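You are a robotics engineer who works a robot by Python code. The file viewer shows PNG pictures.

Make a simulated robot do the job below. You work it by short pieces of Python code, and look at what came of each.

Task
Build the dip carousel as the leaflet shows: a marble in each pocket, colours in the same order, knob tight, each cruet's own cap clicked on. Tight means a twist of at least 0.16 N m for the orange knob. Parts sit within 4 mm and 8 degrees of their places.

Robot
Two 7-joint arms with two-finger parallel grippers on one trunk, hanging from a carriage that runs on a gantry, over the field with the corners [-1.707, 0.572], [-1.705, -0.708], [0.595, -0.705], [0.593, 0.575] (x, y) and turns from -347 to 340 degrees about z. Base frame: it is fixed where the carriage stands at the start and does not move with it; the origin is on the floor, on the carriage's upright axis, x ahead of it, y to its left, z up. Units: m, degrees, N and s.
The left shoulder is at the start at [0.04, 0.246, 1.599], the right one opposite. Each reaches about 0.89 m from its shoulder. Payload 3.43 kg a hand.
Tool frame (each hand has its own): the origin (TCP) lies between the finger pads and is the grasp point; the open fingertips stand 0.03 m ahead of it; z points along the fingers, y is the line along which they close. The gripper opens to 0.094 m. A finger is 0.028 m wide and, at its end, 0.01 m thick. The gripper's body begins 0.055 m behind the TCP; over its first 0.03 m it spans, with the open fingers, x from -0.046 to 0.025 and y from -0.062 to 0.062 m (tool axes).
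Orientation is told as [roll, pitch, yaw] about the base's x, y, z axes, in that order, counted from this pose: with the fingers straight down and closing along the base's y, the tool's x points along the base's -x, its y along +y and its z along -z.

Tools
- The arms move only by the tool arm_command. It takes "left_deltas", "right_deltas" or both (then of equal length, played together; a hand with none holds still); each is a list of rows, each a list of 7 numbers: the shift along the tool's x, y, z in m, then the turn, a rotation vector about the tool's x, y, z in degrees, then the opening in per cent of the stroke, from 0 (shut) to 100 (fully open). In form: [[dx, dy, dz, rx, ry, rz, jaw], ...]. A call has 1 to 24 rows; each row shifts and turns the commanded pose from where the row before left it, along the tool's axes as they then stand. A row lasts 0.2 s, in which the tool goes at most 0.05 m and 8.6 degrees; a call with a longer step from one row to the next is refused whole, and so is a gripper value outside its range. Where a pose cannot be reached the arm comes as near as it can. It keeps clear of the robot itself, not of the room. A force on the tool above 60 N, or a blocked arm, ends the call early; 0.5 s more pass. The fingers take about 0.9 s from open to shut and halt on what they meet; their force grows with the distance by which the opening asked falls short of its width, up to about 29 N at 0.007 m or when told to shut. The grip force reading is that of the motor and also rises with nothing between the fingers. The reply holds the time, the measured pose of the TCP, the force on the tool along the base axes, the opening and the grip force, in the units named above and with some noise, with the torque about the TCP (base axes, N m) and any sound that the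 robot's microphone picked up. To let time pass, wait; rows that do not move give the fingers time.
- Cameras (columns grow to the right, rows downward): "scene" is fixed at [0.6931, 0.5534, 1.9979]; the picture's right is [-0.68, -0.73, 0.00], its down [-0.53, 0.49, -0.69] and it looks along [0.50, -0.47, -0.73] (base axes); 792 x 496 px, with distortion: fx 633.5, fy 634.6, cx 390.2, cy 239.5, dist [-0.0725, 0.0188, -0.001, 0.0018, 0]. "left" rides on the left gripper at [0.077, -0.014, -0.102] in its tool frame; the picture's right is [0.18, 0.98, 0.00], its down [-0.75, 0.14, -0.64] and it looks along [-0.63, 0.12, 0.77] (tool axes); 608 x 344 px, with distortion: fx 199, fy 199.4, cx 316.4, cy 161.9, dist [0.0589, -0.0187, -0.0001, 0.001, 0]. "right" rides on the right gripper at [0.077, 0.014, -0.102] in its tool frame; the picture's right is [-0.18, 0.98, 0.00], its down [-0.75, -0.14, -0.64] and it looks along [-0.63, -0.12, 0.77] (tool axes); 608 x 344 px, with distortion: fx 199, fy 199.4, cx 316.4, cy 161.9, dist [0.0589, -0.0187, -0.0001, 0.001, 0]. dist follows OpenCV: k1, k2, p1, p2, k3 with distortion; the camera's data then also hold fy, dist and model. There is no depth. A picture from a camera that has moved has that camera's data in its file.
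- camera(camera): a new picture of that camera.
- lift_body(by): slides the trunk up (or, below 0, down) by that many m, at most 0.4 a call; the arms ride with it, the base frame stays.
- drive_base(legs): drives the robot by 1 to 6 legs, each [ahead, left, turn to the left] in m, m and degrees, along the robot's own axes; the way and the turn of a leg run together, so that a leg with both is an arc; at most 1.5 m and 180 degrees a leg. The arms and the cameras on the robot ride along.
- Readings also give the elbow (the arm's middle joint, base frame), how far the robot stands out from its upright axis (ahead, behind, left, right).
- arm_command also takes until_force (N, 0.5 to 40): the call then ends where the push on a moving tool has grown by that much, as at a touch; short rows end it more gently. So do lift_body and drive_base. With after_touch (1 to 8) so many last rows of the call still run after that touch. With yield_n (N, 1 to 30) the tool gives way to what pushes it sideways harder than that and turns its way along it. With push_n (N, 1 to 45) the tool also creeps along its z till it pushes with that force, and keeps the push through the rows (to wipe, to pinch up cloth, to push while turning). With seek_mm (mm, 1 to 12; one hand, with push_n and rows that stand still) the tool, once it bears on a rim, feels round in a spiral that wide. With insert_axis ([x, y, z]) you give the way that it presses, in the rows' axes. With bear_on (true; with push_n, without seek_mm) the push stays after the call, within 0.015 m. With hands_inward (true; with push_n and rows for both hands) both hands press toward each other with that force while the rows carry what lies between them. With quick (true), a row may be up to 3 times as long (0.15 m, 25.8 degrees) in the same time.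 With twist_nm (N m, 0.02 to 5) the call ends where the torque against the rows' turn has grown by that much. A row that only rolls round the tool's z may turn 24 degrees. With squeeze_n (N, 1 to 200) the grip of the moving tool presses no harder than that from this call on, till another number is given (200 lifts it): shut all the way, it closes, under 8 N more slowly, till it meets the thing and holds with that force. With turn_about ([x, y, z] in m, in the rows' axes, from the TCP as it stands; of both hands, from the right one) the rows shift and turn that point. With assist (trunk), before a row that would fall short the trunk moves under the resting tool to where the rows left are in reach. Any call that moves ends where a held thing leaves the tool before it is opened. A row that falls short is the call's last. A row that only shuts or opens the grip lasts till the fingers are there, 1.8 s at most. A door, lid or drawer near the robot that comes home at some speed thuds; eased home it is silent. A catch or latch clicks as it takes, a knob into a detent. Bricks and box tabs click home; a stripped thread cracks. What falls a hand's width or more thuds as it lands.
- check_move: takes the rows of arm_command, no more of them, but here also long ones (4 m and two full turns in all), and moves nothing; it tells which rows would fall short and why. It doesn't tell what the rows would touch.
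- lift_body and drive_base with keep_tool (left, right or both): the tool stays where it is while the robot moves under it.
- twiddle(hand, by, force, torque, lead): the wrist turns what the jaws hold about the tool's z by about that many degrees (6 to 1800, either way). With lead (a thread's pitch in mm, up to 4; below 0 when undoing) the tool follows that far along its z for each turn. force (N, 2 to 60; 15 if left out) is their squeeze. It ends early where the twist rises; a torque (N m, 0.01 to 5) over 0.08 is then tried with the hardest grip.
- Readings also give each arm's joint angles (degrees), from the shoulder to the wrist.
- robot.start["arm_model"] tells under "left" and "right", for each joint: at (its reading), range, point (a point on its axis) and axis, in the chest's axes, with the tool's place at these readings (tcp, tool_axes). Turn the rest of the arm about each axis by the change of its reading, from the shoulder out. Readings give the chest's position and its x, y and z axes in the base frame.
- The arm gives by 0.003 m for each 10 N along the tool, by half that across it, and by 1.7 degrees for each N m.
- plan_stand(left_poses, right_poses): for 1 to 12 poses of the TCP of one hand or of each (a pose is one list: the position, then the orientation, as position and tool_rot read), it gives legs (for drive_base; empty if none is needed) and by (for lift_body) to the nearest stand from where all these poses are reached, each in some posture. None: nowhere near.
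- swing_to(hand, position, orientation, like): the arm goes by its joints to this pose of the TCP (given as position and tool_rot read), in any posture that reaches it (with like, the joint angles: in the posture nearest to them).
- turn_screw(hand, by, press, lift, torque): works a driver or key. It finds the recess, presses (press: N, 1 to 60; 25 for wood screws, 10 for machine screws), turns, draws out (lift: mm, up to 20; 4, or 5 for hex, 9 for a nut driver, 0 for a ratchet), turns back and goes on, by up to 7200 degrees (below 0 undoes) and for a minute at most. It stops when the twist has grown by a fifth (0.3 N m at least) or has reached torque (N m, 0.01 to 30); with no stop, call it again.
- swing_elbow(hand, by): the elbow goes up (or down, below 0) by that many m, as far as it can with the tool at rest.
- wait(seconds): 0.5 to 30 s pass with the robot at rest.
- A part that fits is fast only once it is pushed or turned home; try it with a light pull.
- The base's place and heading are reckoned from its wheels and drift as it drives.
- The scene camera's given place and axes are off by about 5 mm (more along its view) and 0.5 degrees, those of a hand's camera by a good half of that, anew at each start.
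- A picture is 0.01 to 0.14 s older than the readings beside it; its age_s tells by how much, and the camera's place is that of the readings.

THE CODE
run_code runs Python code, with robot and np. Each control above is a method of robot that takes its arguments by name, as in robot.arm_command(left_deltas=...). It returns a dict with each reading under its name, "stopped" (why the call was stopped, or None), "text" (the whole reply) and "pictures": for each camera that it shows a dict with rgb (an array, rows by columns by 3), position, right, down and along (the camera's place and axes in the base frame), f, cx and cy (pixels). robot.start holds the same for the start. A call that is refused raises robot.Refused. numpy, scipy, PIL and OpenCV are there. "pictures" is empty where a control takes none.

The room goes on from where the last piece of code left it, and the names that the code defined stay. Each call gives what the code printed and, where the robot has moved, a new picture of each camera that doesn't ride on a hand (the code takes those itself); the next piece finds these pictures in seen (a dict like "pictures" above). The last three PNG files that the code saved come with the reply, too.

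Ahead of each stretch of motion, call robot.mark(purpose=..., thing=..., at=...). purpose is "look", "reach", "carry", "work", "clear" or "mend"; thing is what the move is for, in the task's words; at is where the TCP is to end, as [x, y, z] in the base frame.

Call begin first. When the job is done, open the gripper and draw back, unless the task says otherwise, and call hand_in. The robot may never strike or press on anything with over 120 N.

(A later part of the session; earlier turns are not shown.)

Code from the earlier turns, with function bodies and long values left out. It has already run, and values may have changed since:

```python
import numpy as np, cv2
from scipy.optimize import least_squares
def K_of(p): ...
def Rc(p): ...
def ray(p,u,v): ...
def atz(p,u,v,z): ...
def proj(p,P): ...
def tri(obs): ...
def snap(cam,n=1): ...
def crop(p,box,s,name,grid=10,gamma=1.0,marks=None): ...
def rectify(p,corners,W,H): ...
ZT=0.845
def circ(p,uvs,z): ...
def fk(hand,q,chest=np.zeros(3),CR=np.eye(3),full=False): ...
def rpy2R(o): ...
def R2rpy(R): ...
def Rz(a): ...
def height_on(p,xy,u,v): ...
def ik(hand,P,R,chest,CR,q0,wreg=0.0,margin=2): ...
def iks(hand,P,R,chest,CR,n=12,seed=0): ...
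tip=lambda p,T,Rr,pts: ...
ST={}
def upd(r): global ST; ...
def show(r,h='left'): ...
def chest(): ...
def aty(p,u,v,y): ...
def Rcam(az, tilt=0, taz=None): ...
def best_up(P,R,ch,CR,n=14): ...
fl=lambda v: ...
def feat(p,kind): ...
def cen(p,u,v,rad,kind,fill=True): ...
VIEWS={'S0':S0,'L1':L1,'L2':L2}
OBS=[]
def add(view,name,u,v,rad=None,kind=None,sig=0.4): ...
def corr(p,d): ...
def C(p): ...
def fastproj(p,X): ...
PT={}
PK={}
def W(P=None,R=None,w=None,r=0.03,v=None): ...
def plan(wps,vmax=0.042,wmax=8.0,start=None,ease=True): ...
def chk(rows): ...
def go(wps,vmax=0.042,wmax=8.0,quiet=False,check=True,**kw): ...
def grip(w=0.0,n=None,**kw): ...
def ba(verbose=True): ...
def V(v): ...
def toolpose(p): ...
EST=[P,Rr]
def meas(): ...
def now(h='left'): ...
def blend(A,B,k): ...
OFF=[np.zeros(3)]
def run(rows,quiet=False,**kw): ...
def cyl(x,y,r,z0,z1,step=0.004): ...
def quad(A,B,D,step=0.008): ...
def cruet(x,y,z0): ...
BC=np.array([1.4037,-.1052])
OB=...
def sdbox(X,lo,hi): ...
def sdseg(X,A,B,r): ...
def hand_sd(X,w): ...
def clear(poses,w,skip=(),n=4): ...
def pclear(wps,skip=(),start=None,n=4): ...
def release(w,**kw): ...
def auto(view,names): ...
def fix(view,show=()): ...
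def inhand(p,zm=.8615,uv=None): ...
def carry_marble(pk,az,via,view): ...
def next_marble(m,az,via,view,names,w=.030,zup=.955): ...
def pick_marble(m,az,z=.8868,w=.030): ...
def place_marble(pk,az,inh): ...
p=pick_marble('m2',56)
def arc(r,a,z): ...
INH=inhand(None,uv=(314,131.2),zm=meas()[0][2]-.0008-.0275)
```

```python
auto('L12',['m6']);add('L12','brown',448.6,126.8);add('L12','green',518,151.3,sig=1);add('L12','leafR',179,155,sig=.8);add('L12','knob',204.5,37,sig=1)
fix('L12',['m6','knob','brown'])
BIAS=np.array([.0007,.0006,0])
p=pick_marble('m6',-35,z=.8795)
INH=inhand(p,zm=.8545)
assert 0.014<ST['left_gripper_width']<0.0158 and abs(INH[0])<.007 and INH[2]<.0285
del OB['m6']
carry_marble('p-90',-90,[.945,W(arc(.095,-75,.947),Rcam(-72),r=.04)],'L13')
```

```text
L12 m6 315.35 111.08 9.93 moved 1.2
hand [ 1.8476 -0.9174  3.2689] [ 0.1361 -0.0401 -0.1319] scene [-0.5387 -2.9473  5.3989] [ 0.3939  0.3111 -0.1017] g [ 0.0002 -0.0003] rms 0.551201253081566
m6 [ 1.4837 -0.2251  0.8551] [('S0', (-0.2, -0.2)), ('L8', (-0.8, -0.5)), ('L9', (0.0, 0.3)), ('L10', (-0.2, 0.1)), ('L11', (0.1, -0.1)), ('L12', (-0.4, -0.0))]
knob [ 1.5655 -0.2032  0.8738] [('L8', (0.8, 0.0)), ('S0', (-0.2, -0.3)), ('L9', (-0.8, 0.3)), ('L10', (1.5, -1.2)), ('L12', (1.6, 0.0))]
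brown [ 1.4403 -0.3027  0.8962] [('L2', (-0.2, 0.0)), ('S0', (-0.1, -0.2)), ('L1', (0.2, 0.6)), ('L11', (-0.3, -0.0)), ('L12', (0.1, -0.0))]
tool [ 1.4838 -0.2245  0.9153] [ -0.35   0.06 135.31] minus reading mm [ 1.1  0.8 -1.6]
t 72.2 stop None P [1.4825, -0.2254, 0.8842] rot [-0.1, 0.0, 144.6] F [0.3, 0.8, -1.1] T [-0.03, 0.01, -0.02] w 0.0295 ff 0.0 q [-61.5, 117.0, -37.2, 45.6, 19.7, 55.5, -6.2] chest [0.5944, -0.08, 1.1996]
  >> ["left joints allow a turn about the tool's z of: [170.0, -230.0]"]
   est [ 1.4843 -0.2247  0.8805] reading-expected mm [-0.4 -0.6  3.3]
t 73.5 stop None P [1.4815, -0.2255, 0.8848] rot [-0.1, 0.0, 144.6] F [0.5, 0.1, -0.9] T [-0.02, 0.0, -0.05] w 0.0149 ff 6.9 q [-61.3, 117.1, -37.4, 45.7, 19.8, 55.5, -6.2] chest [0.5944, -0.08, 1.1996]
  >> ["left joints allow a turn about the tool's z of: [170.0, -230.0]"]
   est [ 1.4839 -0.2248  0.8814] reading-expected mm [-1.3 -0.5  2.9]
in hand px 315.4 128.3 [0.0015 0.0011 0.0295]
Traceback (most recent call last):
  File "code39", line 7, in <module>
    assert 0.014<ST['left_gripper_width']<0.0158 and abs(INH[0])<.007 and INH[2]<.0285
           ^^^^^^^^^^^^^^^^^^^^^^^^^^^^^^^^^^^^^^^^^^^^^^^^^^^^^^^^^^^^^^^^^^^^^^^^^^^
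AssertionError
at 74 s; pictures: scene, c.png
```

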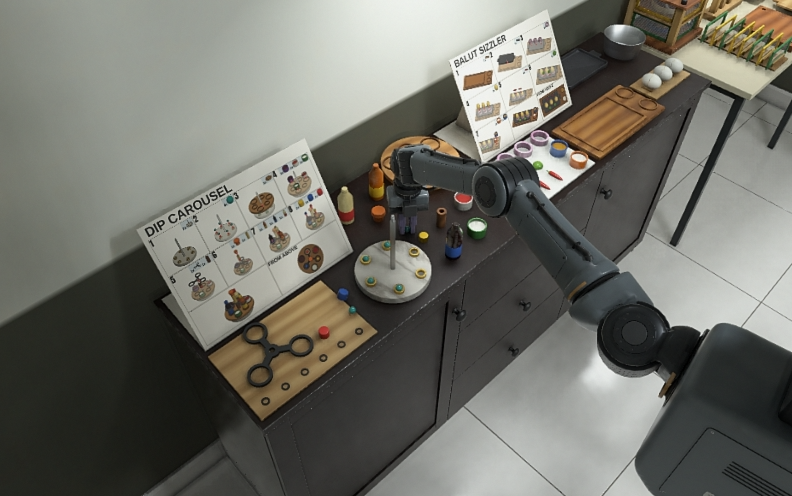

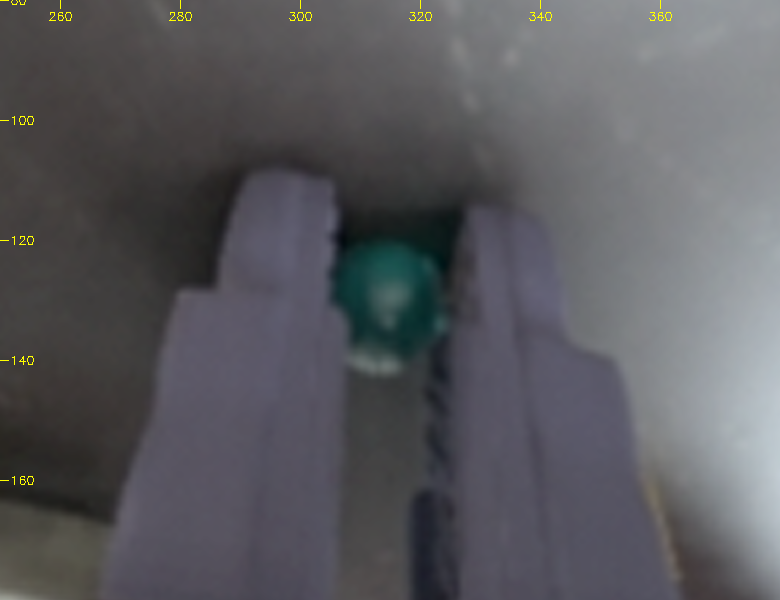

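```python
INH=inhand(None,uv=(314.5,131),zm=meas()[0][2]-.0008-.0283)
del OB['m6']
EST[0]=meas()[0]+OFF[0]
carry_marble('p-90',-90,[.945,W(arc(.095,-75,.947),Rcam(-72),r=.04)],'L13')
```

```text
in hand px 314.5 131 [-0.0001  0.0007  0.0283]
[(0.0153, 'post', 'body', 17), (0.0209, 'yelcap', 'tip', 0), (0.0443, 'knob', 'finger', 0), (0.0527, 'cr_blue', 'finger', 14)]
t 76.2 stop None P [1.4066, -0.1716, 0.9287] rot [0.0, -0.1, 89.6] F [0.3, 0.2, -0.5] T [0.0, -0.02, -0.01] w 0.0149 ff 7.0 q [-50.0, 133.2, -68.7, 76.1, 42.9, 36.9, -53.1] chest [0.5943, -0.0799, 1.2022]
  >> ["left joints allow a turn about the tool's z of: [130.0, -300.0]"]
   est [ 1.4081 -0.1713  0.9273] reading-expected mm [ 4.3  1.  -4.7]
{'p29': [247.4, 188.4], 'p-90': [316.8, 115.5], 'p-151': [369.7, 156.5], 'p149': [349.1, 201.6], 'p89': [296.3, 212.6], 'p-31': [245.7, 137.8]}
at 76 s; pictures: scene, a.png, b.png
```

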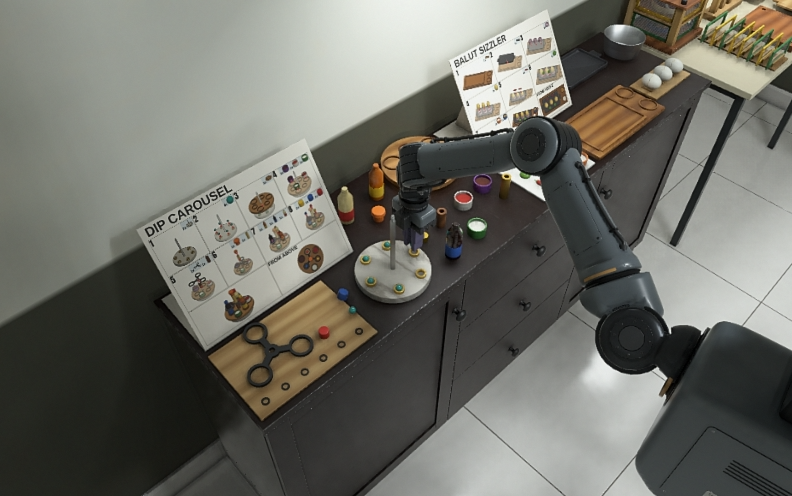

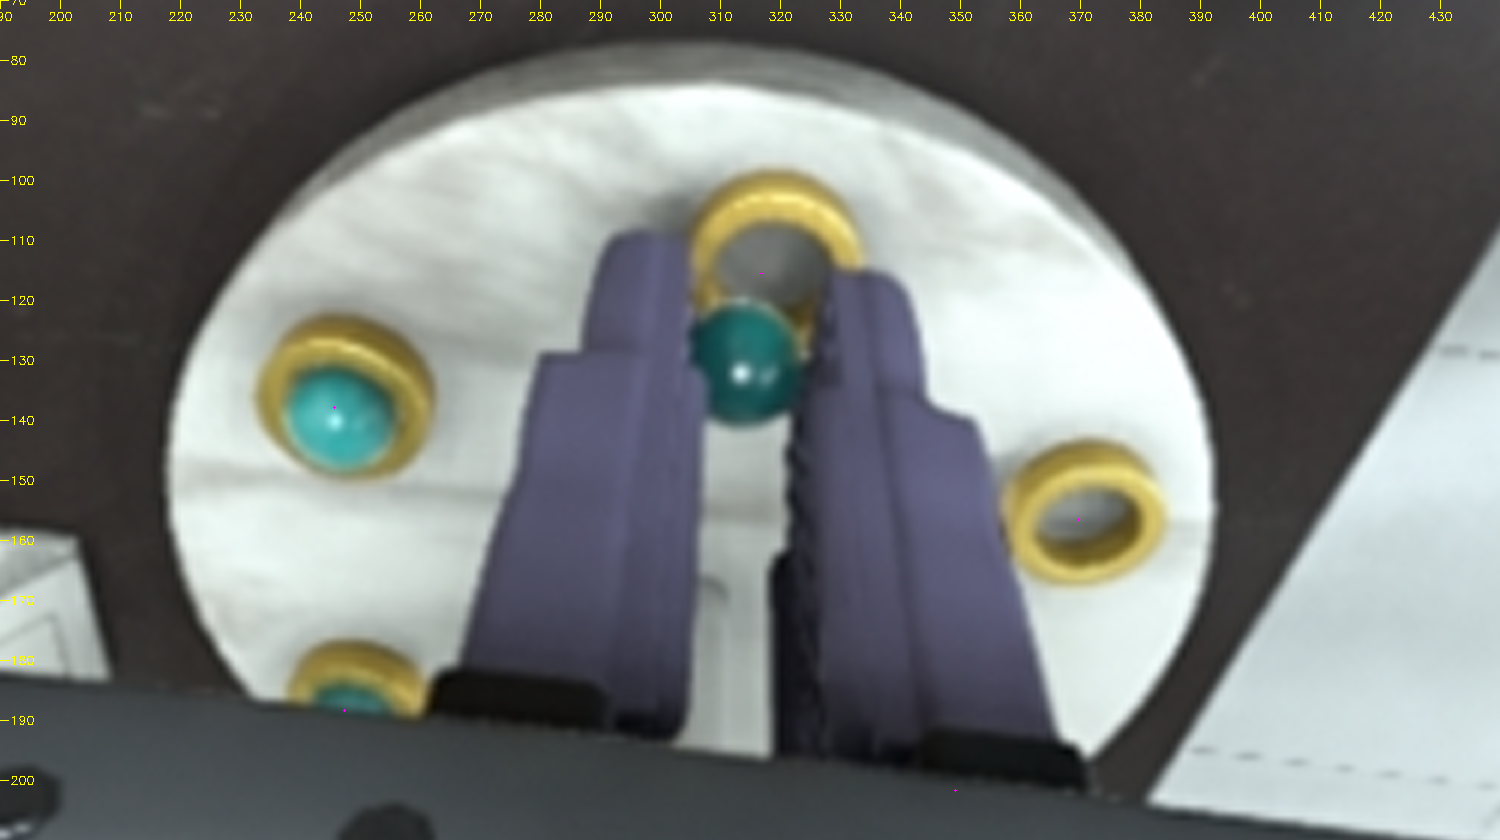

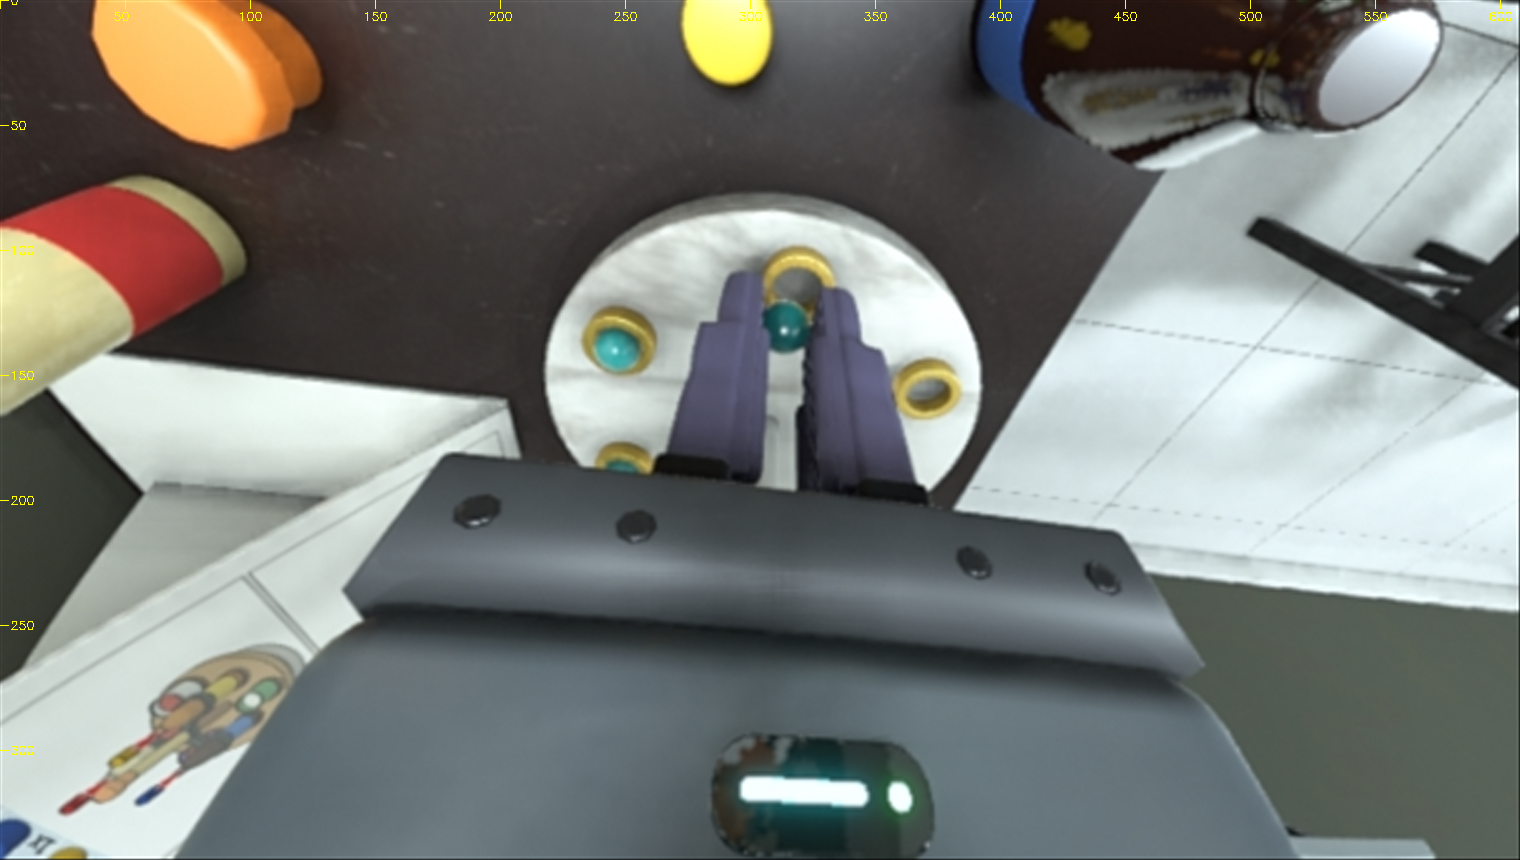

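```python
for n,u,v in [('p-90',319.3,116.1),('p-151',371,157.6),('p-31',247.2,138.3)]: add('L13',n,u,v)
add('L13','cr_blue',551.5,26,sig=1.5);add('L13','leafR',203,159.5,sig=.8)
fix('L13',['p-90','p-151','cr_blue'])
INH=inhand(None,uv=(314,130.3),zm=meas()[0][2]-.0008-.0283)
BIAS=np.array([0,0,0.])
place_marble('p-90',-90,INH)
```

```text
hand [ 1.8373 -0.9819  3.2124] [ 0.165  -0.0184 -0.1446] scene [-1.2615 -2.6302  5.6214] [ 0.386   0.278  -0.1204] g [ 0.0002 -0.0003] rms 0.5691495034109908
p-90 [ 1.4033 -0.1721  0.8762] [('L2', (0.1, 0.1)), ('S0', (0.0, -0.1)), ('L1', (-0.0, -0.1)), ('L5', (-0.4, -0.3)), ('L11', (-0.1, 0.1)), ('L13', (-0.3, 0.0))]
p-151 [ 1.3452 -0.137   0.875 ] [('L2', (-0.0, 0.4)), ('S0', (-0.0, -0.1)), ('L1', (0.2, 0.1)), ('L5', (0.1, -0.1)), ('L7', (-0.1, -0.1)), ('L13', (0.1, -0.1))]
cr_blue [ 1.3497 -0.2512  0.9533] [('L5', (0.1, -0.1)), ('S0', (0.2, -0.3)), ('L2', (-0.1, 1.7)), ('L11', (-0.3, 0.9)), ('L13', (-0.2, -0.9))]
tool [ 1.4076 -0.1715  0.9273] [ 0.16 -0.13 89.89] minus reading mm [ 1.   0.1 -1.4]
in hand px 314 130.3 [0.0004 0.0002 0.0283]
t 77.4 stop None P [1.4016, -0.1708, 0.9104] rot [-0.1, 0.3, 89.8] F [0.6, 0.1, -0.2] T [0.01, -0.03, -0.04] w 0.0149 ff 6.9 q [-50.0, 132.6, -66.6, 77.7, 39.5, 35.2, -55.4] chest [0.5953, -0.079, 1.2006]
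  >> ["left joints allow a turn about the tool's z of: [130.0, -290.0]"]
   est [ 1.4033 -0.1713  0.9089] reading-expected mm [-0.2  1.2  0.2]
at 77 s; pictures: scene, c.png
```

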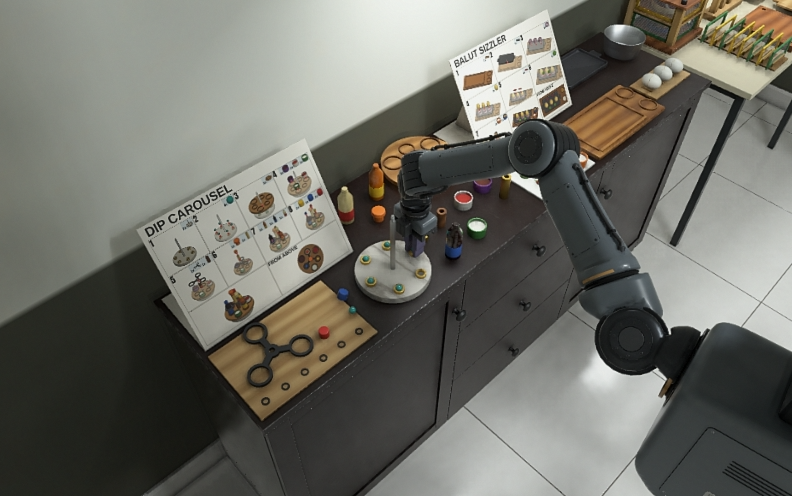

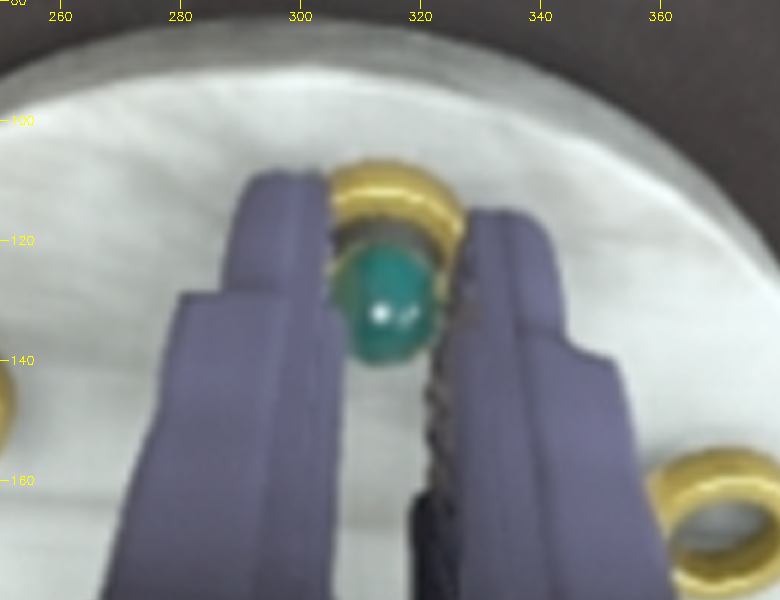

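```python
next_marble('m3',-105,[W(arc(.10,-140,.957),Rcam(-100),.03,r=.04),W(arc(.105,170,.96),Rcam(-105),r=.04)],'L14',['m3','o5','o6','redcap','bluecap','o3','spider'])
```

```text
[(0.0138, 'post', 'body', 3), (0.0202, 'm3', 'tip', 30), (0.0265, 'bluecap', 'tip', 30), (0.0421, 'yelcap', 'tip', 0)]
t 81.1 stop None P [1.3792, 0.0396, 0.9237] rot [-0.2, 0.0, 74.8] F [-0.3, -0.8, 0.7] T [-0.02, -0.01, -0.02] w 0.0299 ff 0.1 q [-32.8, 121.6, -96.3, 81.8, 46.6, 31.7, -89.2] chest [0.5953, -0.0789, 1.2002]
  >> ["left joints allow a turn about the tool's z of: [100.0, -330.0]"]
   est [1.3807 0.0408 0.9217] reading-expected mm [-0.  -1.3  0.9]
{'m3': [313.0, 111.4], 'o5': [362.7, 165.4], 'o6': [366.1, 126.2], 'redcap': [323.8, 184.0], 'bluecap': [249.7, 99.8], 'o3': [358.6, 218.1], 'spider': [301.0, 232.3]}
at 81 s; pictures: scene, b.png
```

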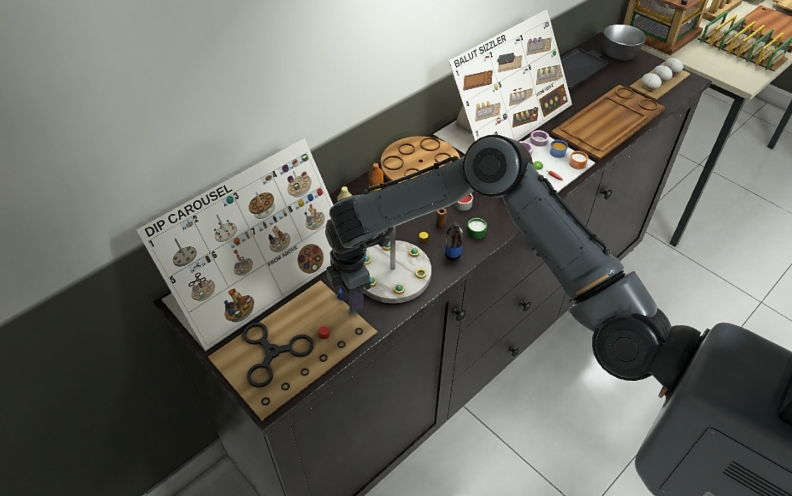

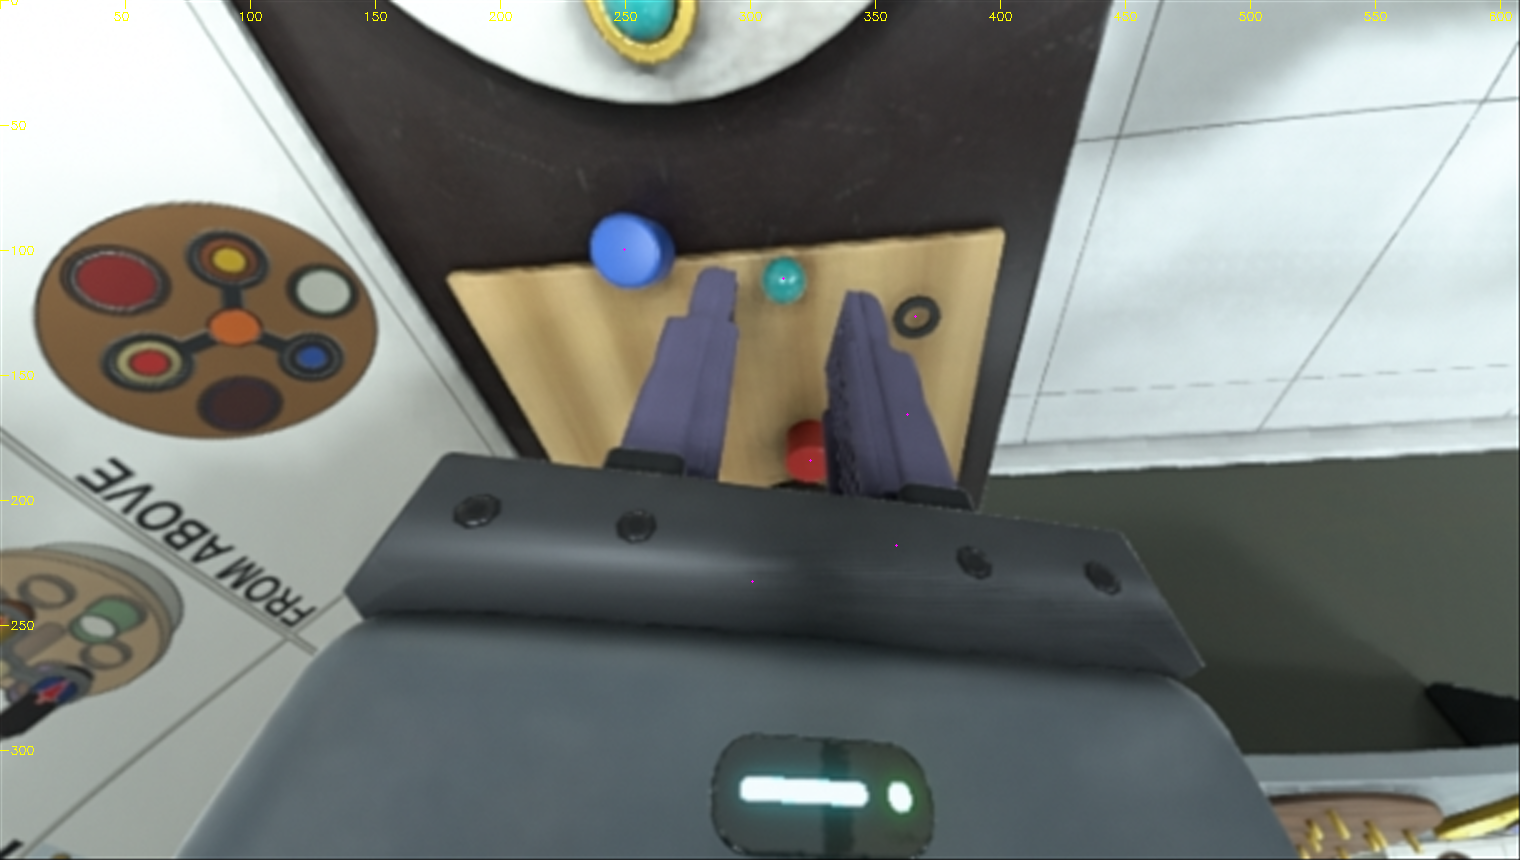

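```python
auto('L14',['m3','o6']);add('L14','c2',401.5,91.5,sig=.6);add('L14','bluecap',250.3,100.7,sig=.6)
fix('L14',['m3','bluecap'])
p=pick_marble('m3',-100,z=.886)
INH=inhand(p)
assert 0.014<ST['left_gripper_width']<0.0158 and abs(INH[0])<.007 and INH[2]<.0292
del OB['m3']
carry_marble('p-151',-151,[.955,W(arc(.11,150,.96),Rcam(-125),r=.04),W(arc(.09,195,.957),Rcam(-145),r=.04)],'L15')
```

```text
L14 m3 313.25 111.89 8.61 moved 0.6
L14 o6 366.3 126.79 9.19 moved 0.6
hand [ 1.8079 -0.9558  3.0239] [ 0.1642 -0.0264 -0.1351] scene [-1.9208 -1.7834  5.7507] [ 0.3517  0.2559 -0.1146] g [ 0.0003 -0.0002] rms 0.5622346681207315
m3 [1.3807 0.0412 0.8615] [('L1', (0.2, -0.1)), ('S0', (-0.1, 0.1)), ('L5', (-0.1, 0.2)), ('L8', (-0.0, -0.3)), ('L9', (-0.0, 0.4)), ('L14', (0.0, 0.1))]
bluecap [1.4302 0.0252 0.866 ] [('L5', (-0.1, -0.5)), ('S0', (0.4, 0.4)), ('L1', (-0.6, 0.2)), ('L7', (0.8, 0.3)), ('L9', (-1.3, -0.4)), ('L10', (1.1, 0.8)), ('L14', (-0.1, -0.2))]
tool [1.3797 0.04   0.9229] [-0.17 -0.06 74.93] minus reading mm [ 0.5  0.4 -0.8]
t 83.0 stop None P [1.3809, 0.04, 0.89] rot [-0.2, 0.2, 80.0] F [-0.5, 0.3, 0.4] T [-0.02, -0.03, 0.0] w 0.0299 ff 0.1 q [-33.0, 118.2, -92.7, 80.5, 42.3, 30.4, -85.8] chest [0.5953, -0.0791, 1.2002]
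  >> ["left joints allow a turn about the tool's z of: [100.0, -330.0]"]
   est [1.3812 0.041  0.8868] reading-expected mm [ 1.7 -0.9  2.6]
t 84.9 stop None P [1.3809, 0.0401, 0.8899] rot [-0.2, 0.2, 80.0] F [-0.9, -0.3, -0.4] T [0.0, 0.02, -0.01] w 0.0148 ff 7.0 q [-33.0, 118.2, -92.7, 80.5, 42.3, 30.4, -85.8] chest [0.5953, -0.0791, 1.2002]
  >> ["left joints allow a turn about the tool's z of: [100.0, -330.0]"]
   est [1.3816 0.0408 0.8873] reading-expected mm [ 1.2 -0.6  1.7]
in hand px 313.6 132.1 [-0.0007  0.0001  0.0276]
[(0.0156, 'post', 'body', 21), (0.0285, 'bluecap', 'tip', 0), (0.0579, 'redcap', 'tip', 0), (0.0601, 'cr_blue', 'body', 21)]
t 87.6 stop None P [1.3427, -0.1347, 0.9317] rot [0.1, 0.3, 28.8] F [-0.1, 0.3, -0.8] T [-0.02, 0.03, 0.04] w 0.0148 ff 6.9 q [-45.7, 140.3, -74.8, 94.9, 41.1, 29.2, -123.1] chest [0.5943, -0.0793, 1.1992]
  >> ["left joints allow a turn about the tool's z of: [60.0, -350.0]"]
   est [ 1.3444 -0.1364  0.9315] reading-expected mm [-0.4  2.9 -1.7]
{'p29': [293.2, 211.4], 'p-90': [239.9, 138.3], 'p-151': [310.5, 114.6], 'p149': [364.8, 156.2], 'p89': [345.4, 199.8], 'p-31': [244.2, 188.1]}
at 88 s; pictures: scene, c.png, a.png, b.png
```

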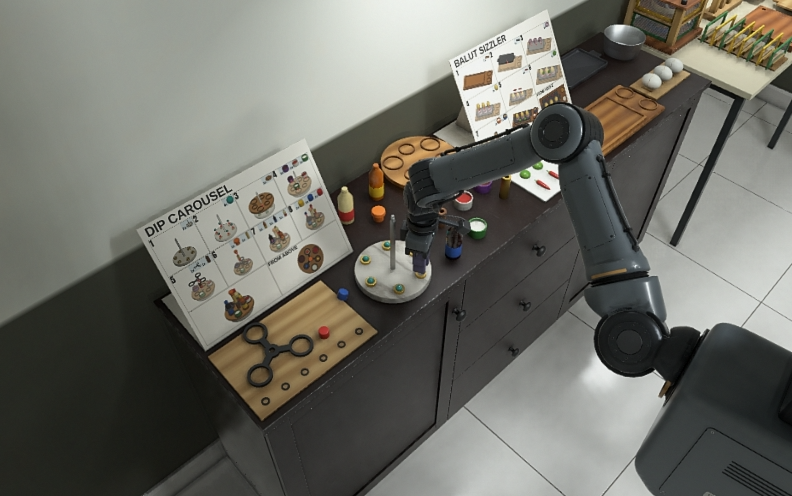

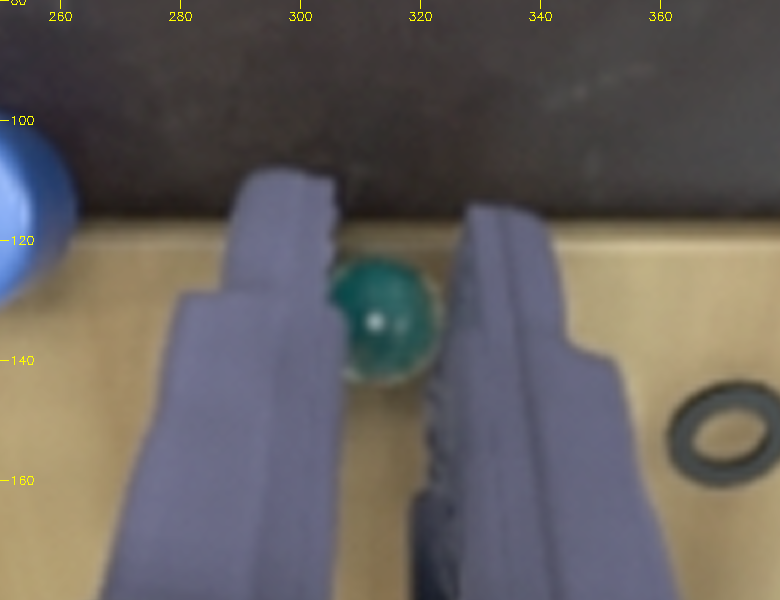

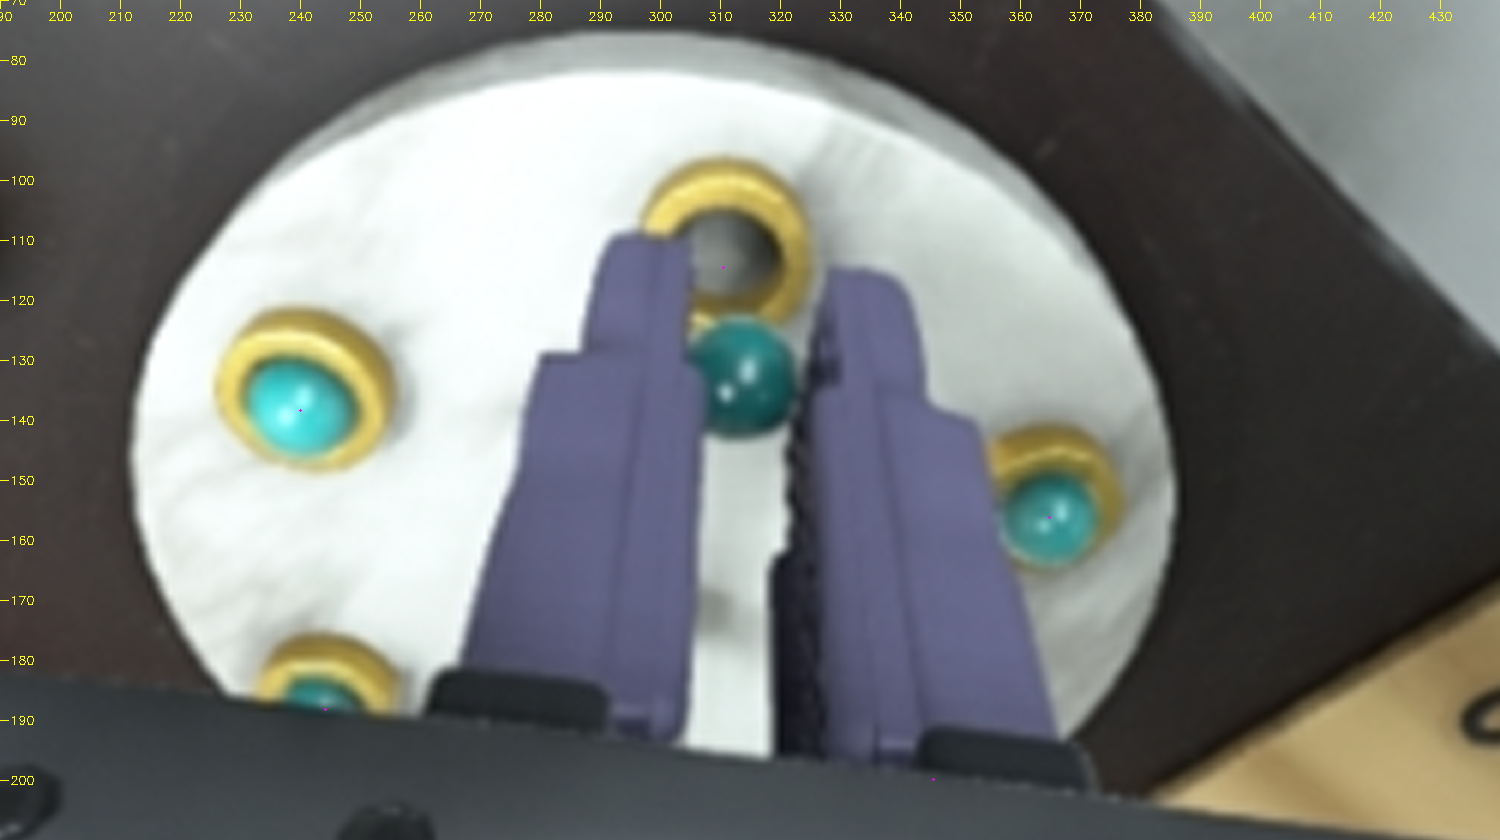

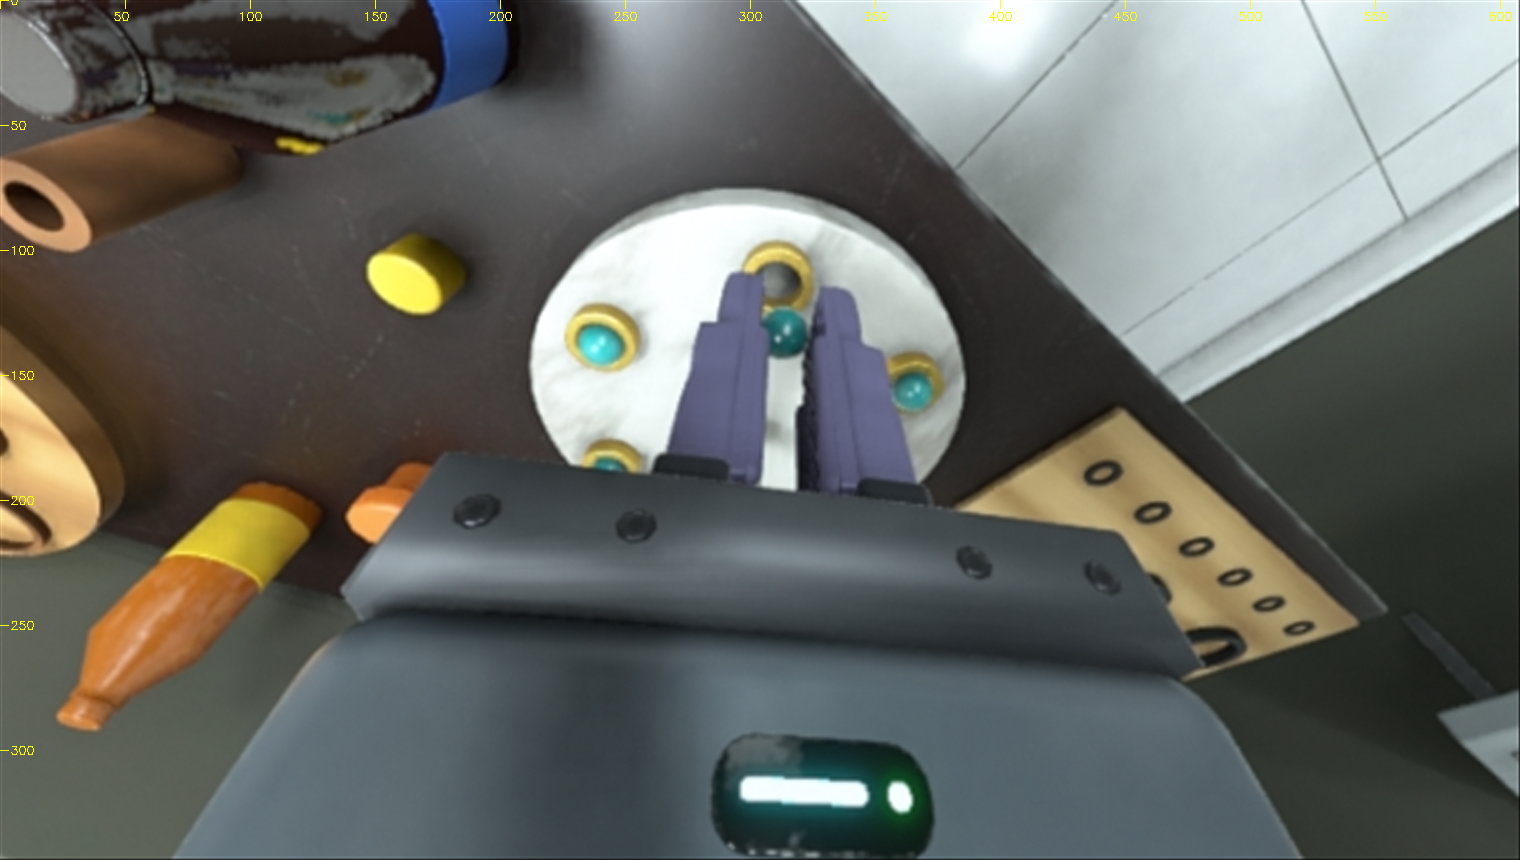

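```python
for n,u,v in [('p-151',310.6,113.3),('p-90',240.3,137),('p149',364.3,154.5)]: add('L15',n,u,v)
add('L15','yelcap',162.7,113,sig=.6);add('L15','brown',13.3,81,sig=.8);add('L15','o6',441,189);add('L15','o5',461.2,205);add('L15','o3',494,230.7);add('L15','o1',519.6,251.2)
add('L15','cr_yel',31.5,287.5,sig=1);add('S0','cr_yel',375.2,164.5,sig=.6)
fix('L15',['p-151','cr_yel','cr_red'])
INH=inhand(None,uv=(313.4,132.6),zm=meas()[0][2]-.0008-.0276)
place_marble('p-151',-151,INH)
crop(VIEWS['L10'],(498,190,608,310),11,'a.png',grid=10,gamma=.55)
crop(VIEWS['L9'],(498,110,608,270),8,'b.png',grid=10,gamma=.55)
```

```text
hand [ 1.9251 -0.9769  3.181 ] [ 0.166   0.0091 -0.1533] scene [-1.8963 -1.9729  5.7537] [ 0.3652  0.251  -0.1339] g [ 0.0003 -0.0003] rms 0.5568475487573543
p-151 [ 1.3451 -0.1369  0.875 ] [('L2', (-0.0, 0.5)), ('S0', (-0.1, -0.1)), ('L1', (0.3, 0.2)), ('L5', (0.2, -0.0)), ('L7', (-0.2, -0.1)), ('L13', (0.1, -0.1)), ('L15', (0.0, -0.1))]
cr_yel [ 1.6308 -0.2561  0.9533] [('L15', (0.0, 0.0)), ('S0', (0.0, -0.0))]
cr_red [ 1.6168 -0.1419  0.9536] [('L7', (0.2, -0.1)), ('S0', (0.2, -0.0))]
tool [ 1.3439 -0.1345  0.9307] [ 0.12  0.18 29.03] minus reading mm [ 1.2  0.2 -1. ]
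in hand px 313.4 132.6 [-0.0012  0.      0.0276]
t 89.4 stop stopped in row 1 (left hand): the force on the tool changed by as much as was asked; the commanded pose now lies on the row's line, as far along as the tool got P [1.3436, -0.1385, 0.9099] rot [-0.2, -0.2, 28.9] F [-0.5, -0.8, 0.2] T [0.03, 0.01, 0.01] w 0.0148 ff 6.8 q [-45.4, 138.5, -71.4, 95.1, 36.3, 27.4, -124.9] chest [0.5943, -0.0793, 1.1992]
  >> ["left joints allow a turn about the tool's z of: [60.0, -350.0]", "stopped in row 1 (left hand): the force on the tool changed by as much as was asked; the commanded pose now lies on the row's line, as far along as the tool got"]
   est [ 1.3451 -0.1382  0.9085] reading-expected mm [ 1.  -0.7 -0.3]
at 89 s; pictures: scene, c.png, a.png, b.png
```

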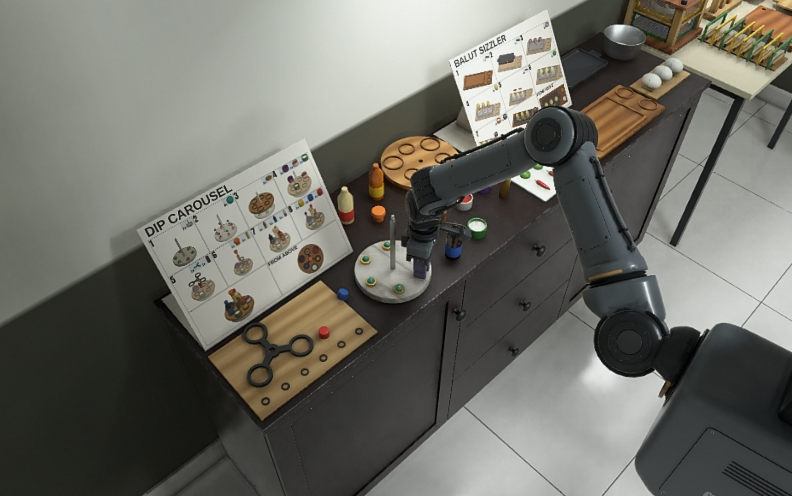

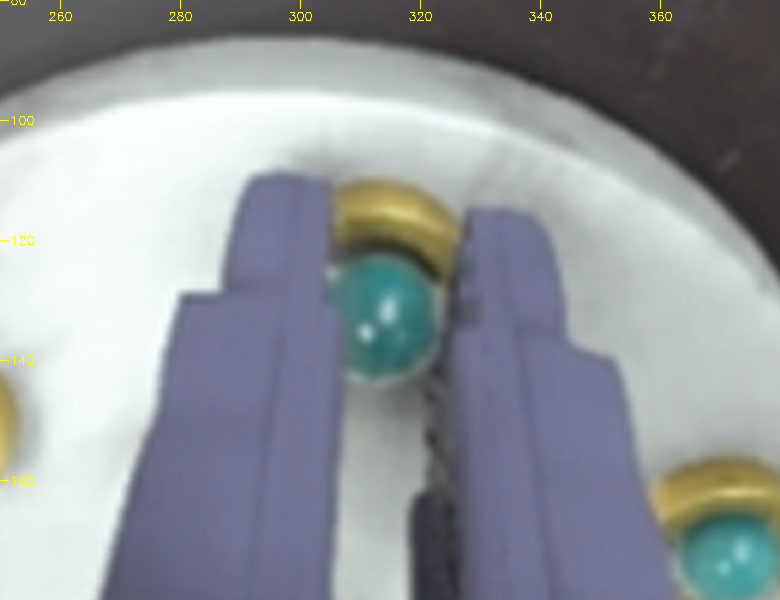

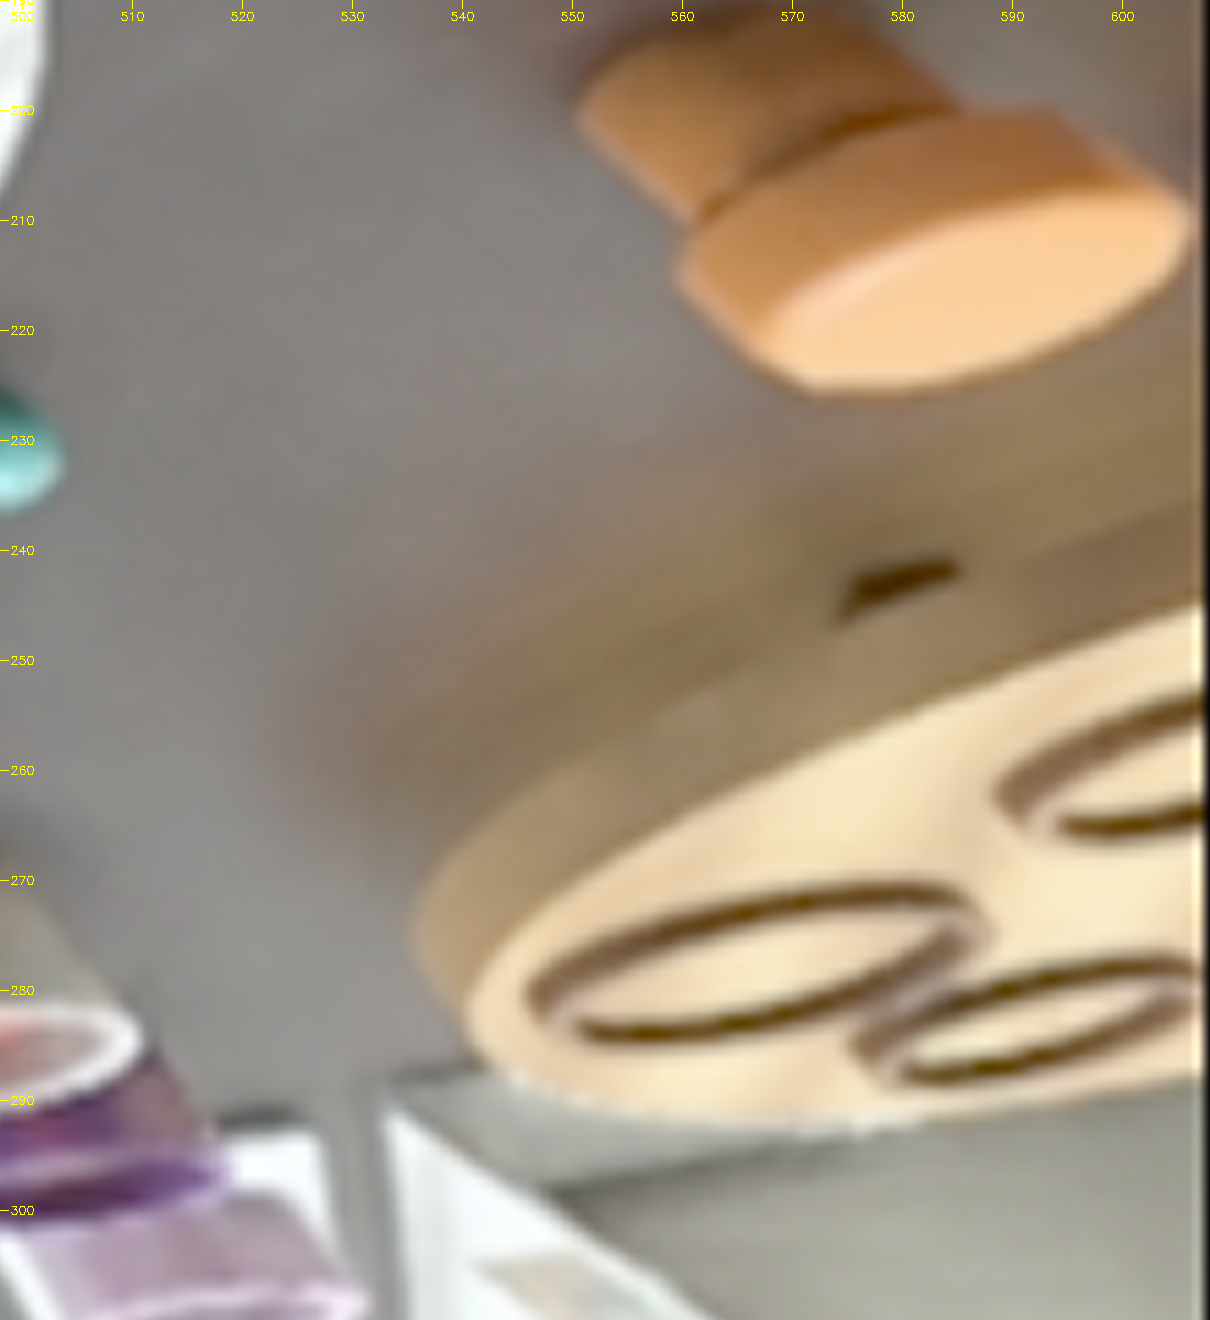

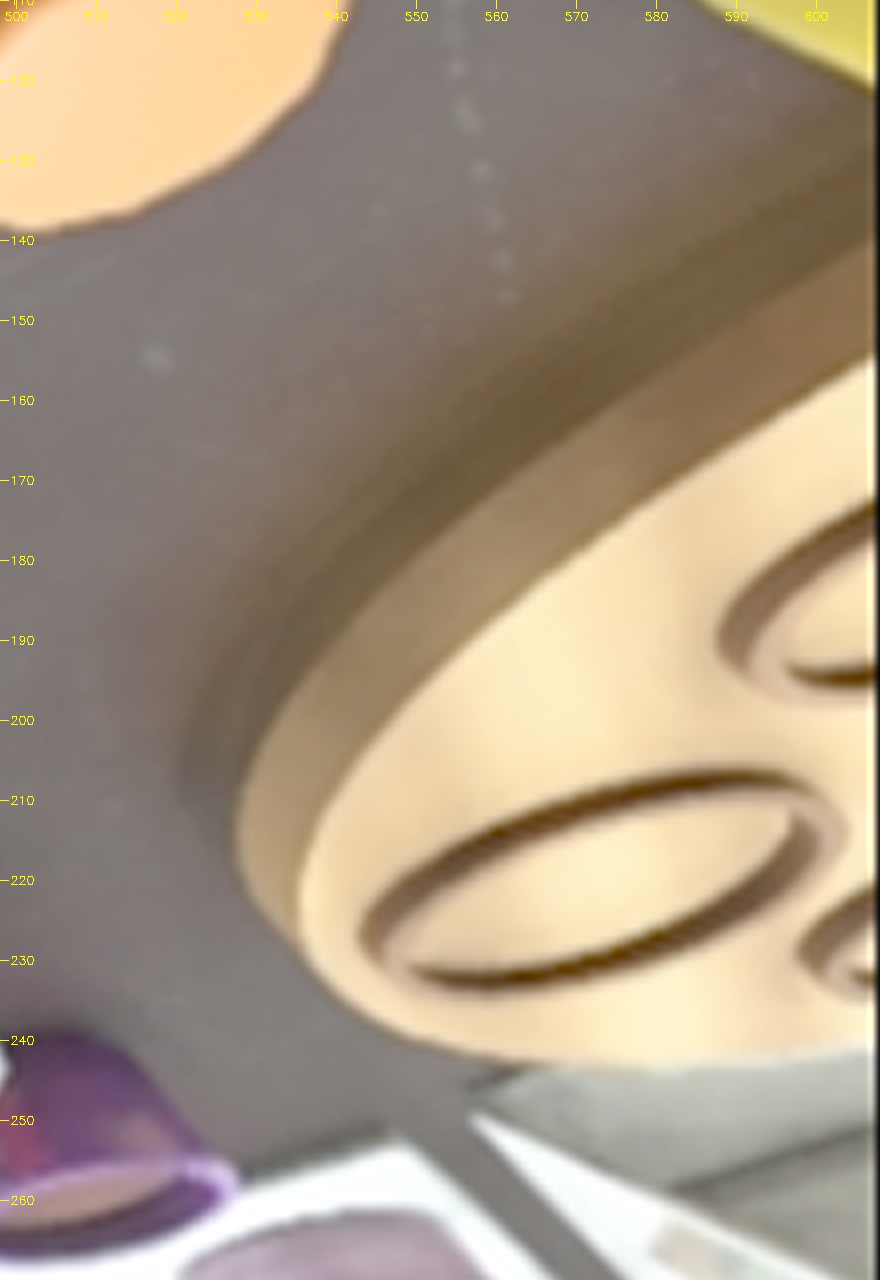

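```python
TOP={'L9':[(607,154.4),(585.5,167.8),(568,179.6),(551.8,193.1),(540.5,206.9),(535.5,221.3),(539.3,233.8),(551.8,240.6),(575.5,243.3),(605.5,241.3)],
'L10':[(607.1,245),(579.8,255),(559.8,264.1),(545.3,273.6),(540.3,282.7),(548.9,290.5),(570.7,292.7),(606.2,288)],
'S0':[(380.4,160.7),(387.9,145.7),(404.3,137.5),(420,135.2),(448.6,143.2),(460.9,162.1),(452.1,178.2),(437.9,185.4),(421.4,187.7),(402.1,184.6),(387.9,176.1)]}
BOT={'L9':[(607,140),(583,154.4),(560.5,169.8),(545.5,181.9),(533,197.5),(527.4,213.8)],'L10':[(575.3,246.4),(550.7,259.5),(535.7,274.1)],'S0':[(421.4,191.3),(441.4,187.7)]}
aa=np.linspace(0,2*np.pi,721)
def circ3(x,y,r,z): return np.c_[x+r*np.cos(aa),y+r*np.sin(aa),np.full(len(aa),z)]
def cdist(p,X,uvs):
    U=fastproj(p,X); out=[]
    ok=(X-p['position'])@p['along']>0.02
    for uv in uvs:
        d=np.linalg.norm(U-uv,axis=1); d[~ok]=1e9; i=min(np.argmin(d),len(U)-2); t=U[i+1]-U[i]; t/=np.linalg.norm(t); e=np.array(uv)-U[i]; out.append(t[0]*e[1]-t[1]*e[0])
    return np.array(out)
def fpl(x): return np.concatenate([cdist(V(v),circ3(*x[:4]),u) for v,u in TOP.items()]+[cdist(V(v),circ3(*x[:3],x[4]),u) for v,u in BOT.items()])
s=least_squares(fpl,[1.63,-.423,.113,.873,.86],x_scale=1e-3);print(s.x,s.fun.round(1)); PL=s.x
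for v,uv in [('L10',(575,243.5)),('L10',(585.5,241.5)),('L8',(563,269)),('L8',(570,263.5)),('L8',(574,265))]: print(v,uv,atz(V(v),*uv,.846))
for uv in [(438.3,174.3),(442.6,157.9),(429.7,144),(406.2,148.8),(392.8,162.5),(412.2,173.8),(420.4,160.5)]:
    X=atz(V('S0'),*uv,PL[3]+.002); d=X[:2]-PL[:2]; print(X,np.hypot(*d).round(4),np.degrees(np.arctan2(d[1],d[0])).round(1))
# base
BT={'L15':[(211.7,147),(216,122),(230,102),(255,87.5),(295,81.5),(340,92),(372,114),(386,152),(380,176),(217,172)]}
s=least_squares(lambda x:np.concatenate([cdist(V(v),circ3(BC[0],BC[1],*x),u) for v,u in BT.items()]),[.09,.868],x_scale=1e-3);print(s.x,s.fun.round(1))
print(np.mean([PT[k] for k in PK],0), PT['posttop'])
s2=least_squares(lambda x:cdist(V('L15'),circ3(BC[0],BC[1],s.x[0],x[0]),[(295,75),(270,77.5),(325,78)]),[.85],x_scale=1e-3);print(s2.x,s2.fun)
```

```text
[ 1.63   -0.4183  0.1107  0.8742  0.8624] [-0.1 -0.   0.5  0.7  0.2 -0.8  0.   0.2 -0.1  0.5  0.2  0.3  0.3  0.2 -0.6  0.3  0.6  0.4 -0.7 -0.3 -0.2  0.3  0.3  0.3  0.  -0.  -0.1 -0.1 -0.5 -0.4 -0.1
  0.4  1.1  0.4 -0.3  0.1 -0.8 -1.1  0.2  0.2]
L10 (575, 243.5) [ 1.586 -0.36   0.846]
L10 (585.5, 241.5) [ 1.5996 -0.3621  0.846 ]
L8 (563, 269) [ 1.586  -0.3797  0.846 ]
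L8 (570, 263.5) [ 1.5933 -0.3565  0.846 ]
L8 (574, 265) [ 1.6012 -0.3686  0.846 ]
[ 1.5543 -0.4118  0.8762] 0.0759 175.1
[ 1.5938 -0.4694  0.8762] 0.0626 -125.3
[ 1.6608 -0.4869  0.8762] 0.0752 -65.8
[ 1.6907 -0.4239  0.8762] 0.061 -5.2
[ 1.6732 -0.3563  0.8762] 0.0756 55.2
[ 1.6035 -0.3623  0.8762] 0.062 115.3
[ 1.6277 -0.4171  0.8762] 0.0026 152.9
[0.0896 0.8693] [-0.9  0.1  1.2  0.6 -0.6 -1.1  0.6 -0.1 -0.5  0.6]
[ 1.4043 -0.1041  0.8752] [ 1.4046 -0.1046  1.0383]
[0.8531] [-0.6883  0.0926  0.6317]
at 89 s; pictures: none, as the robot has not moved
```

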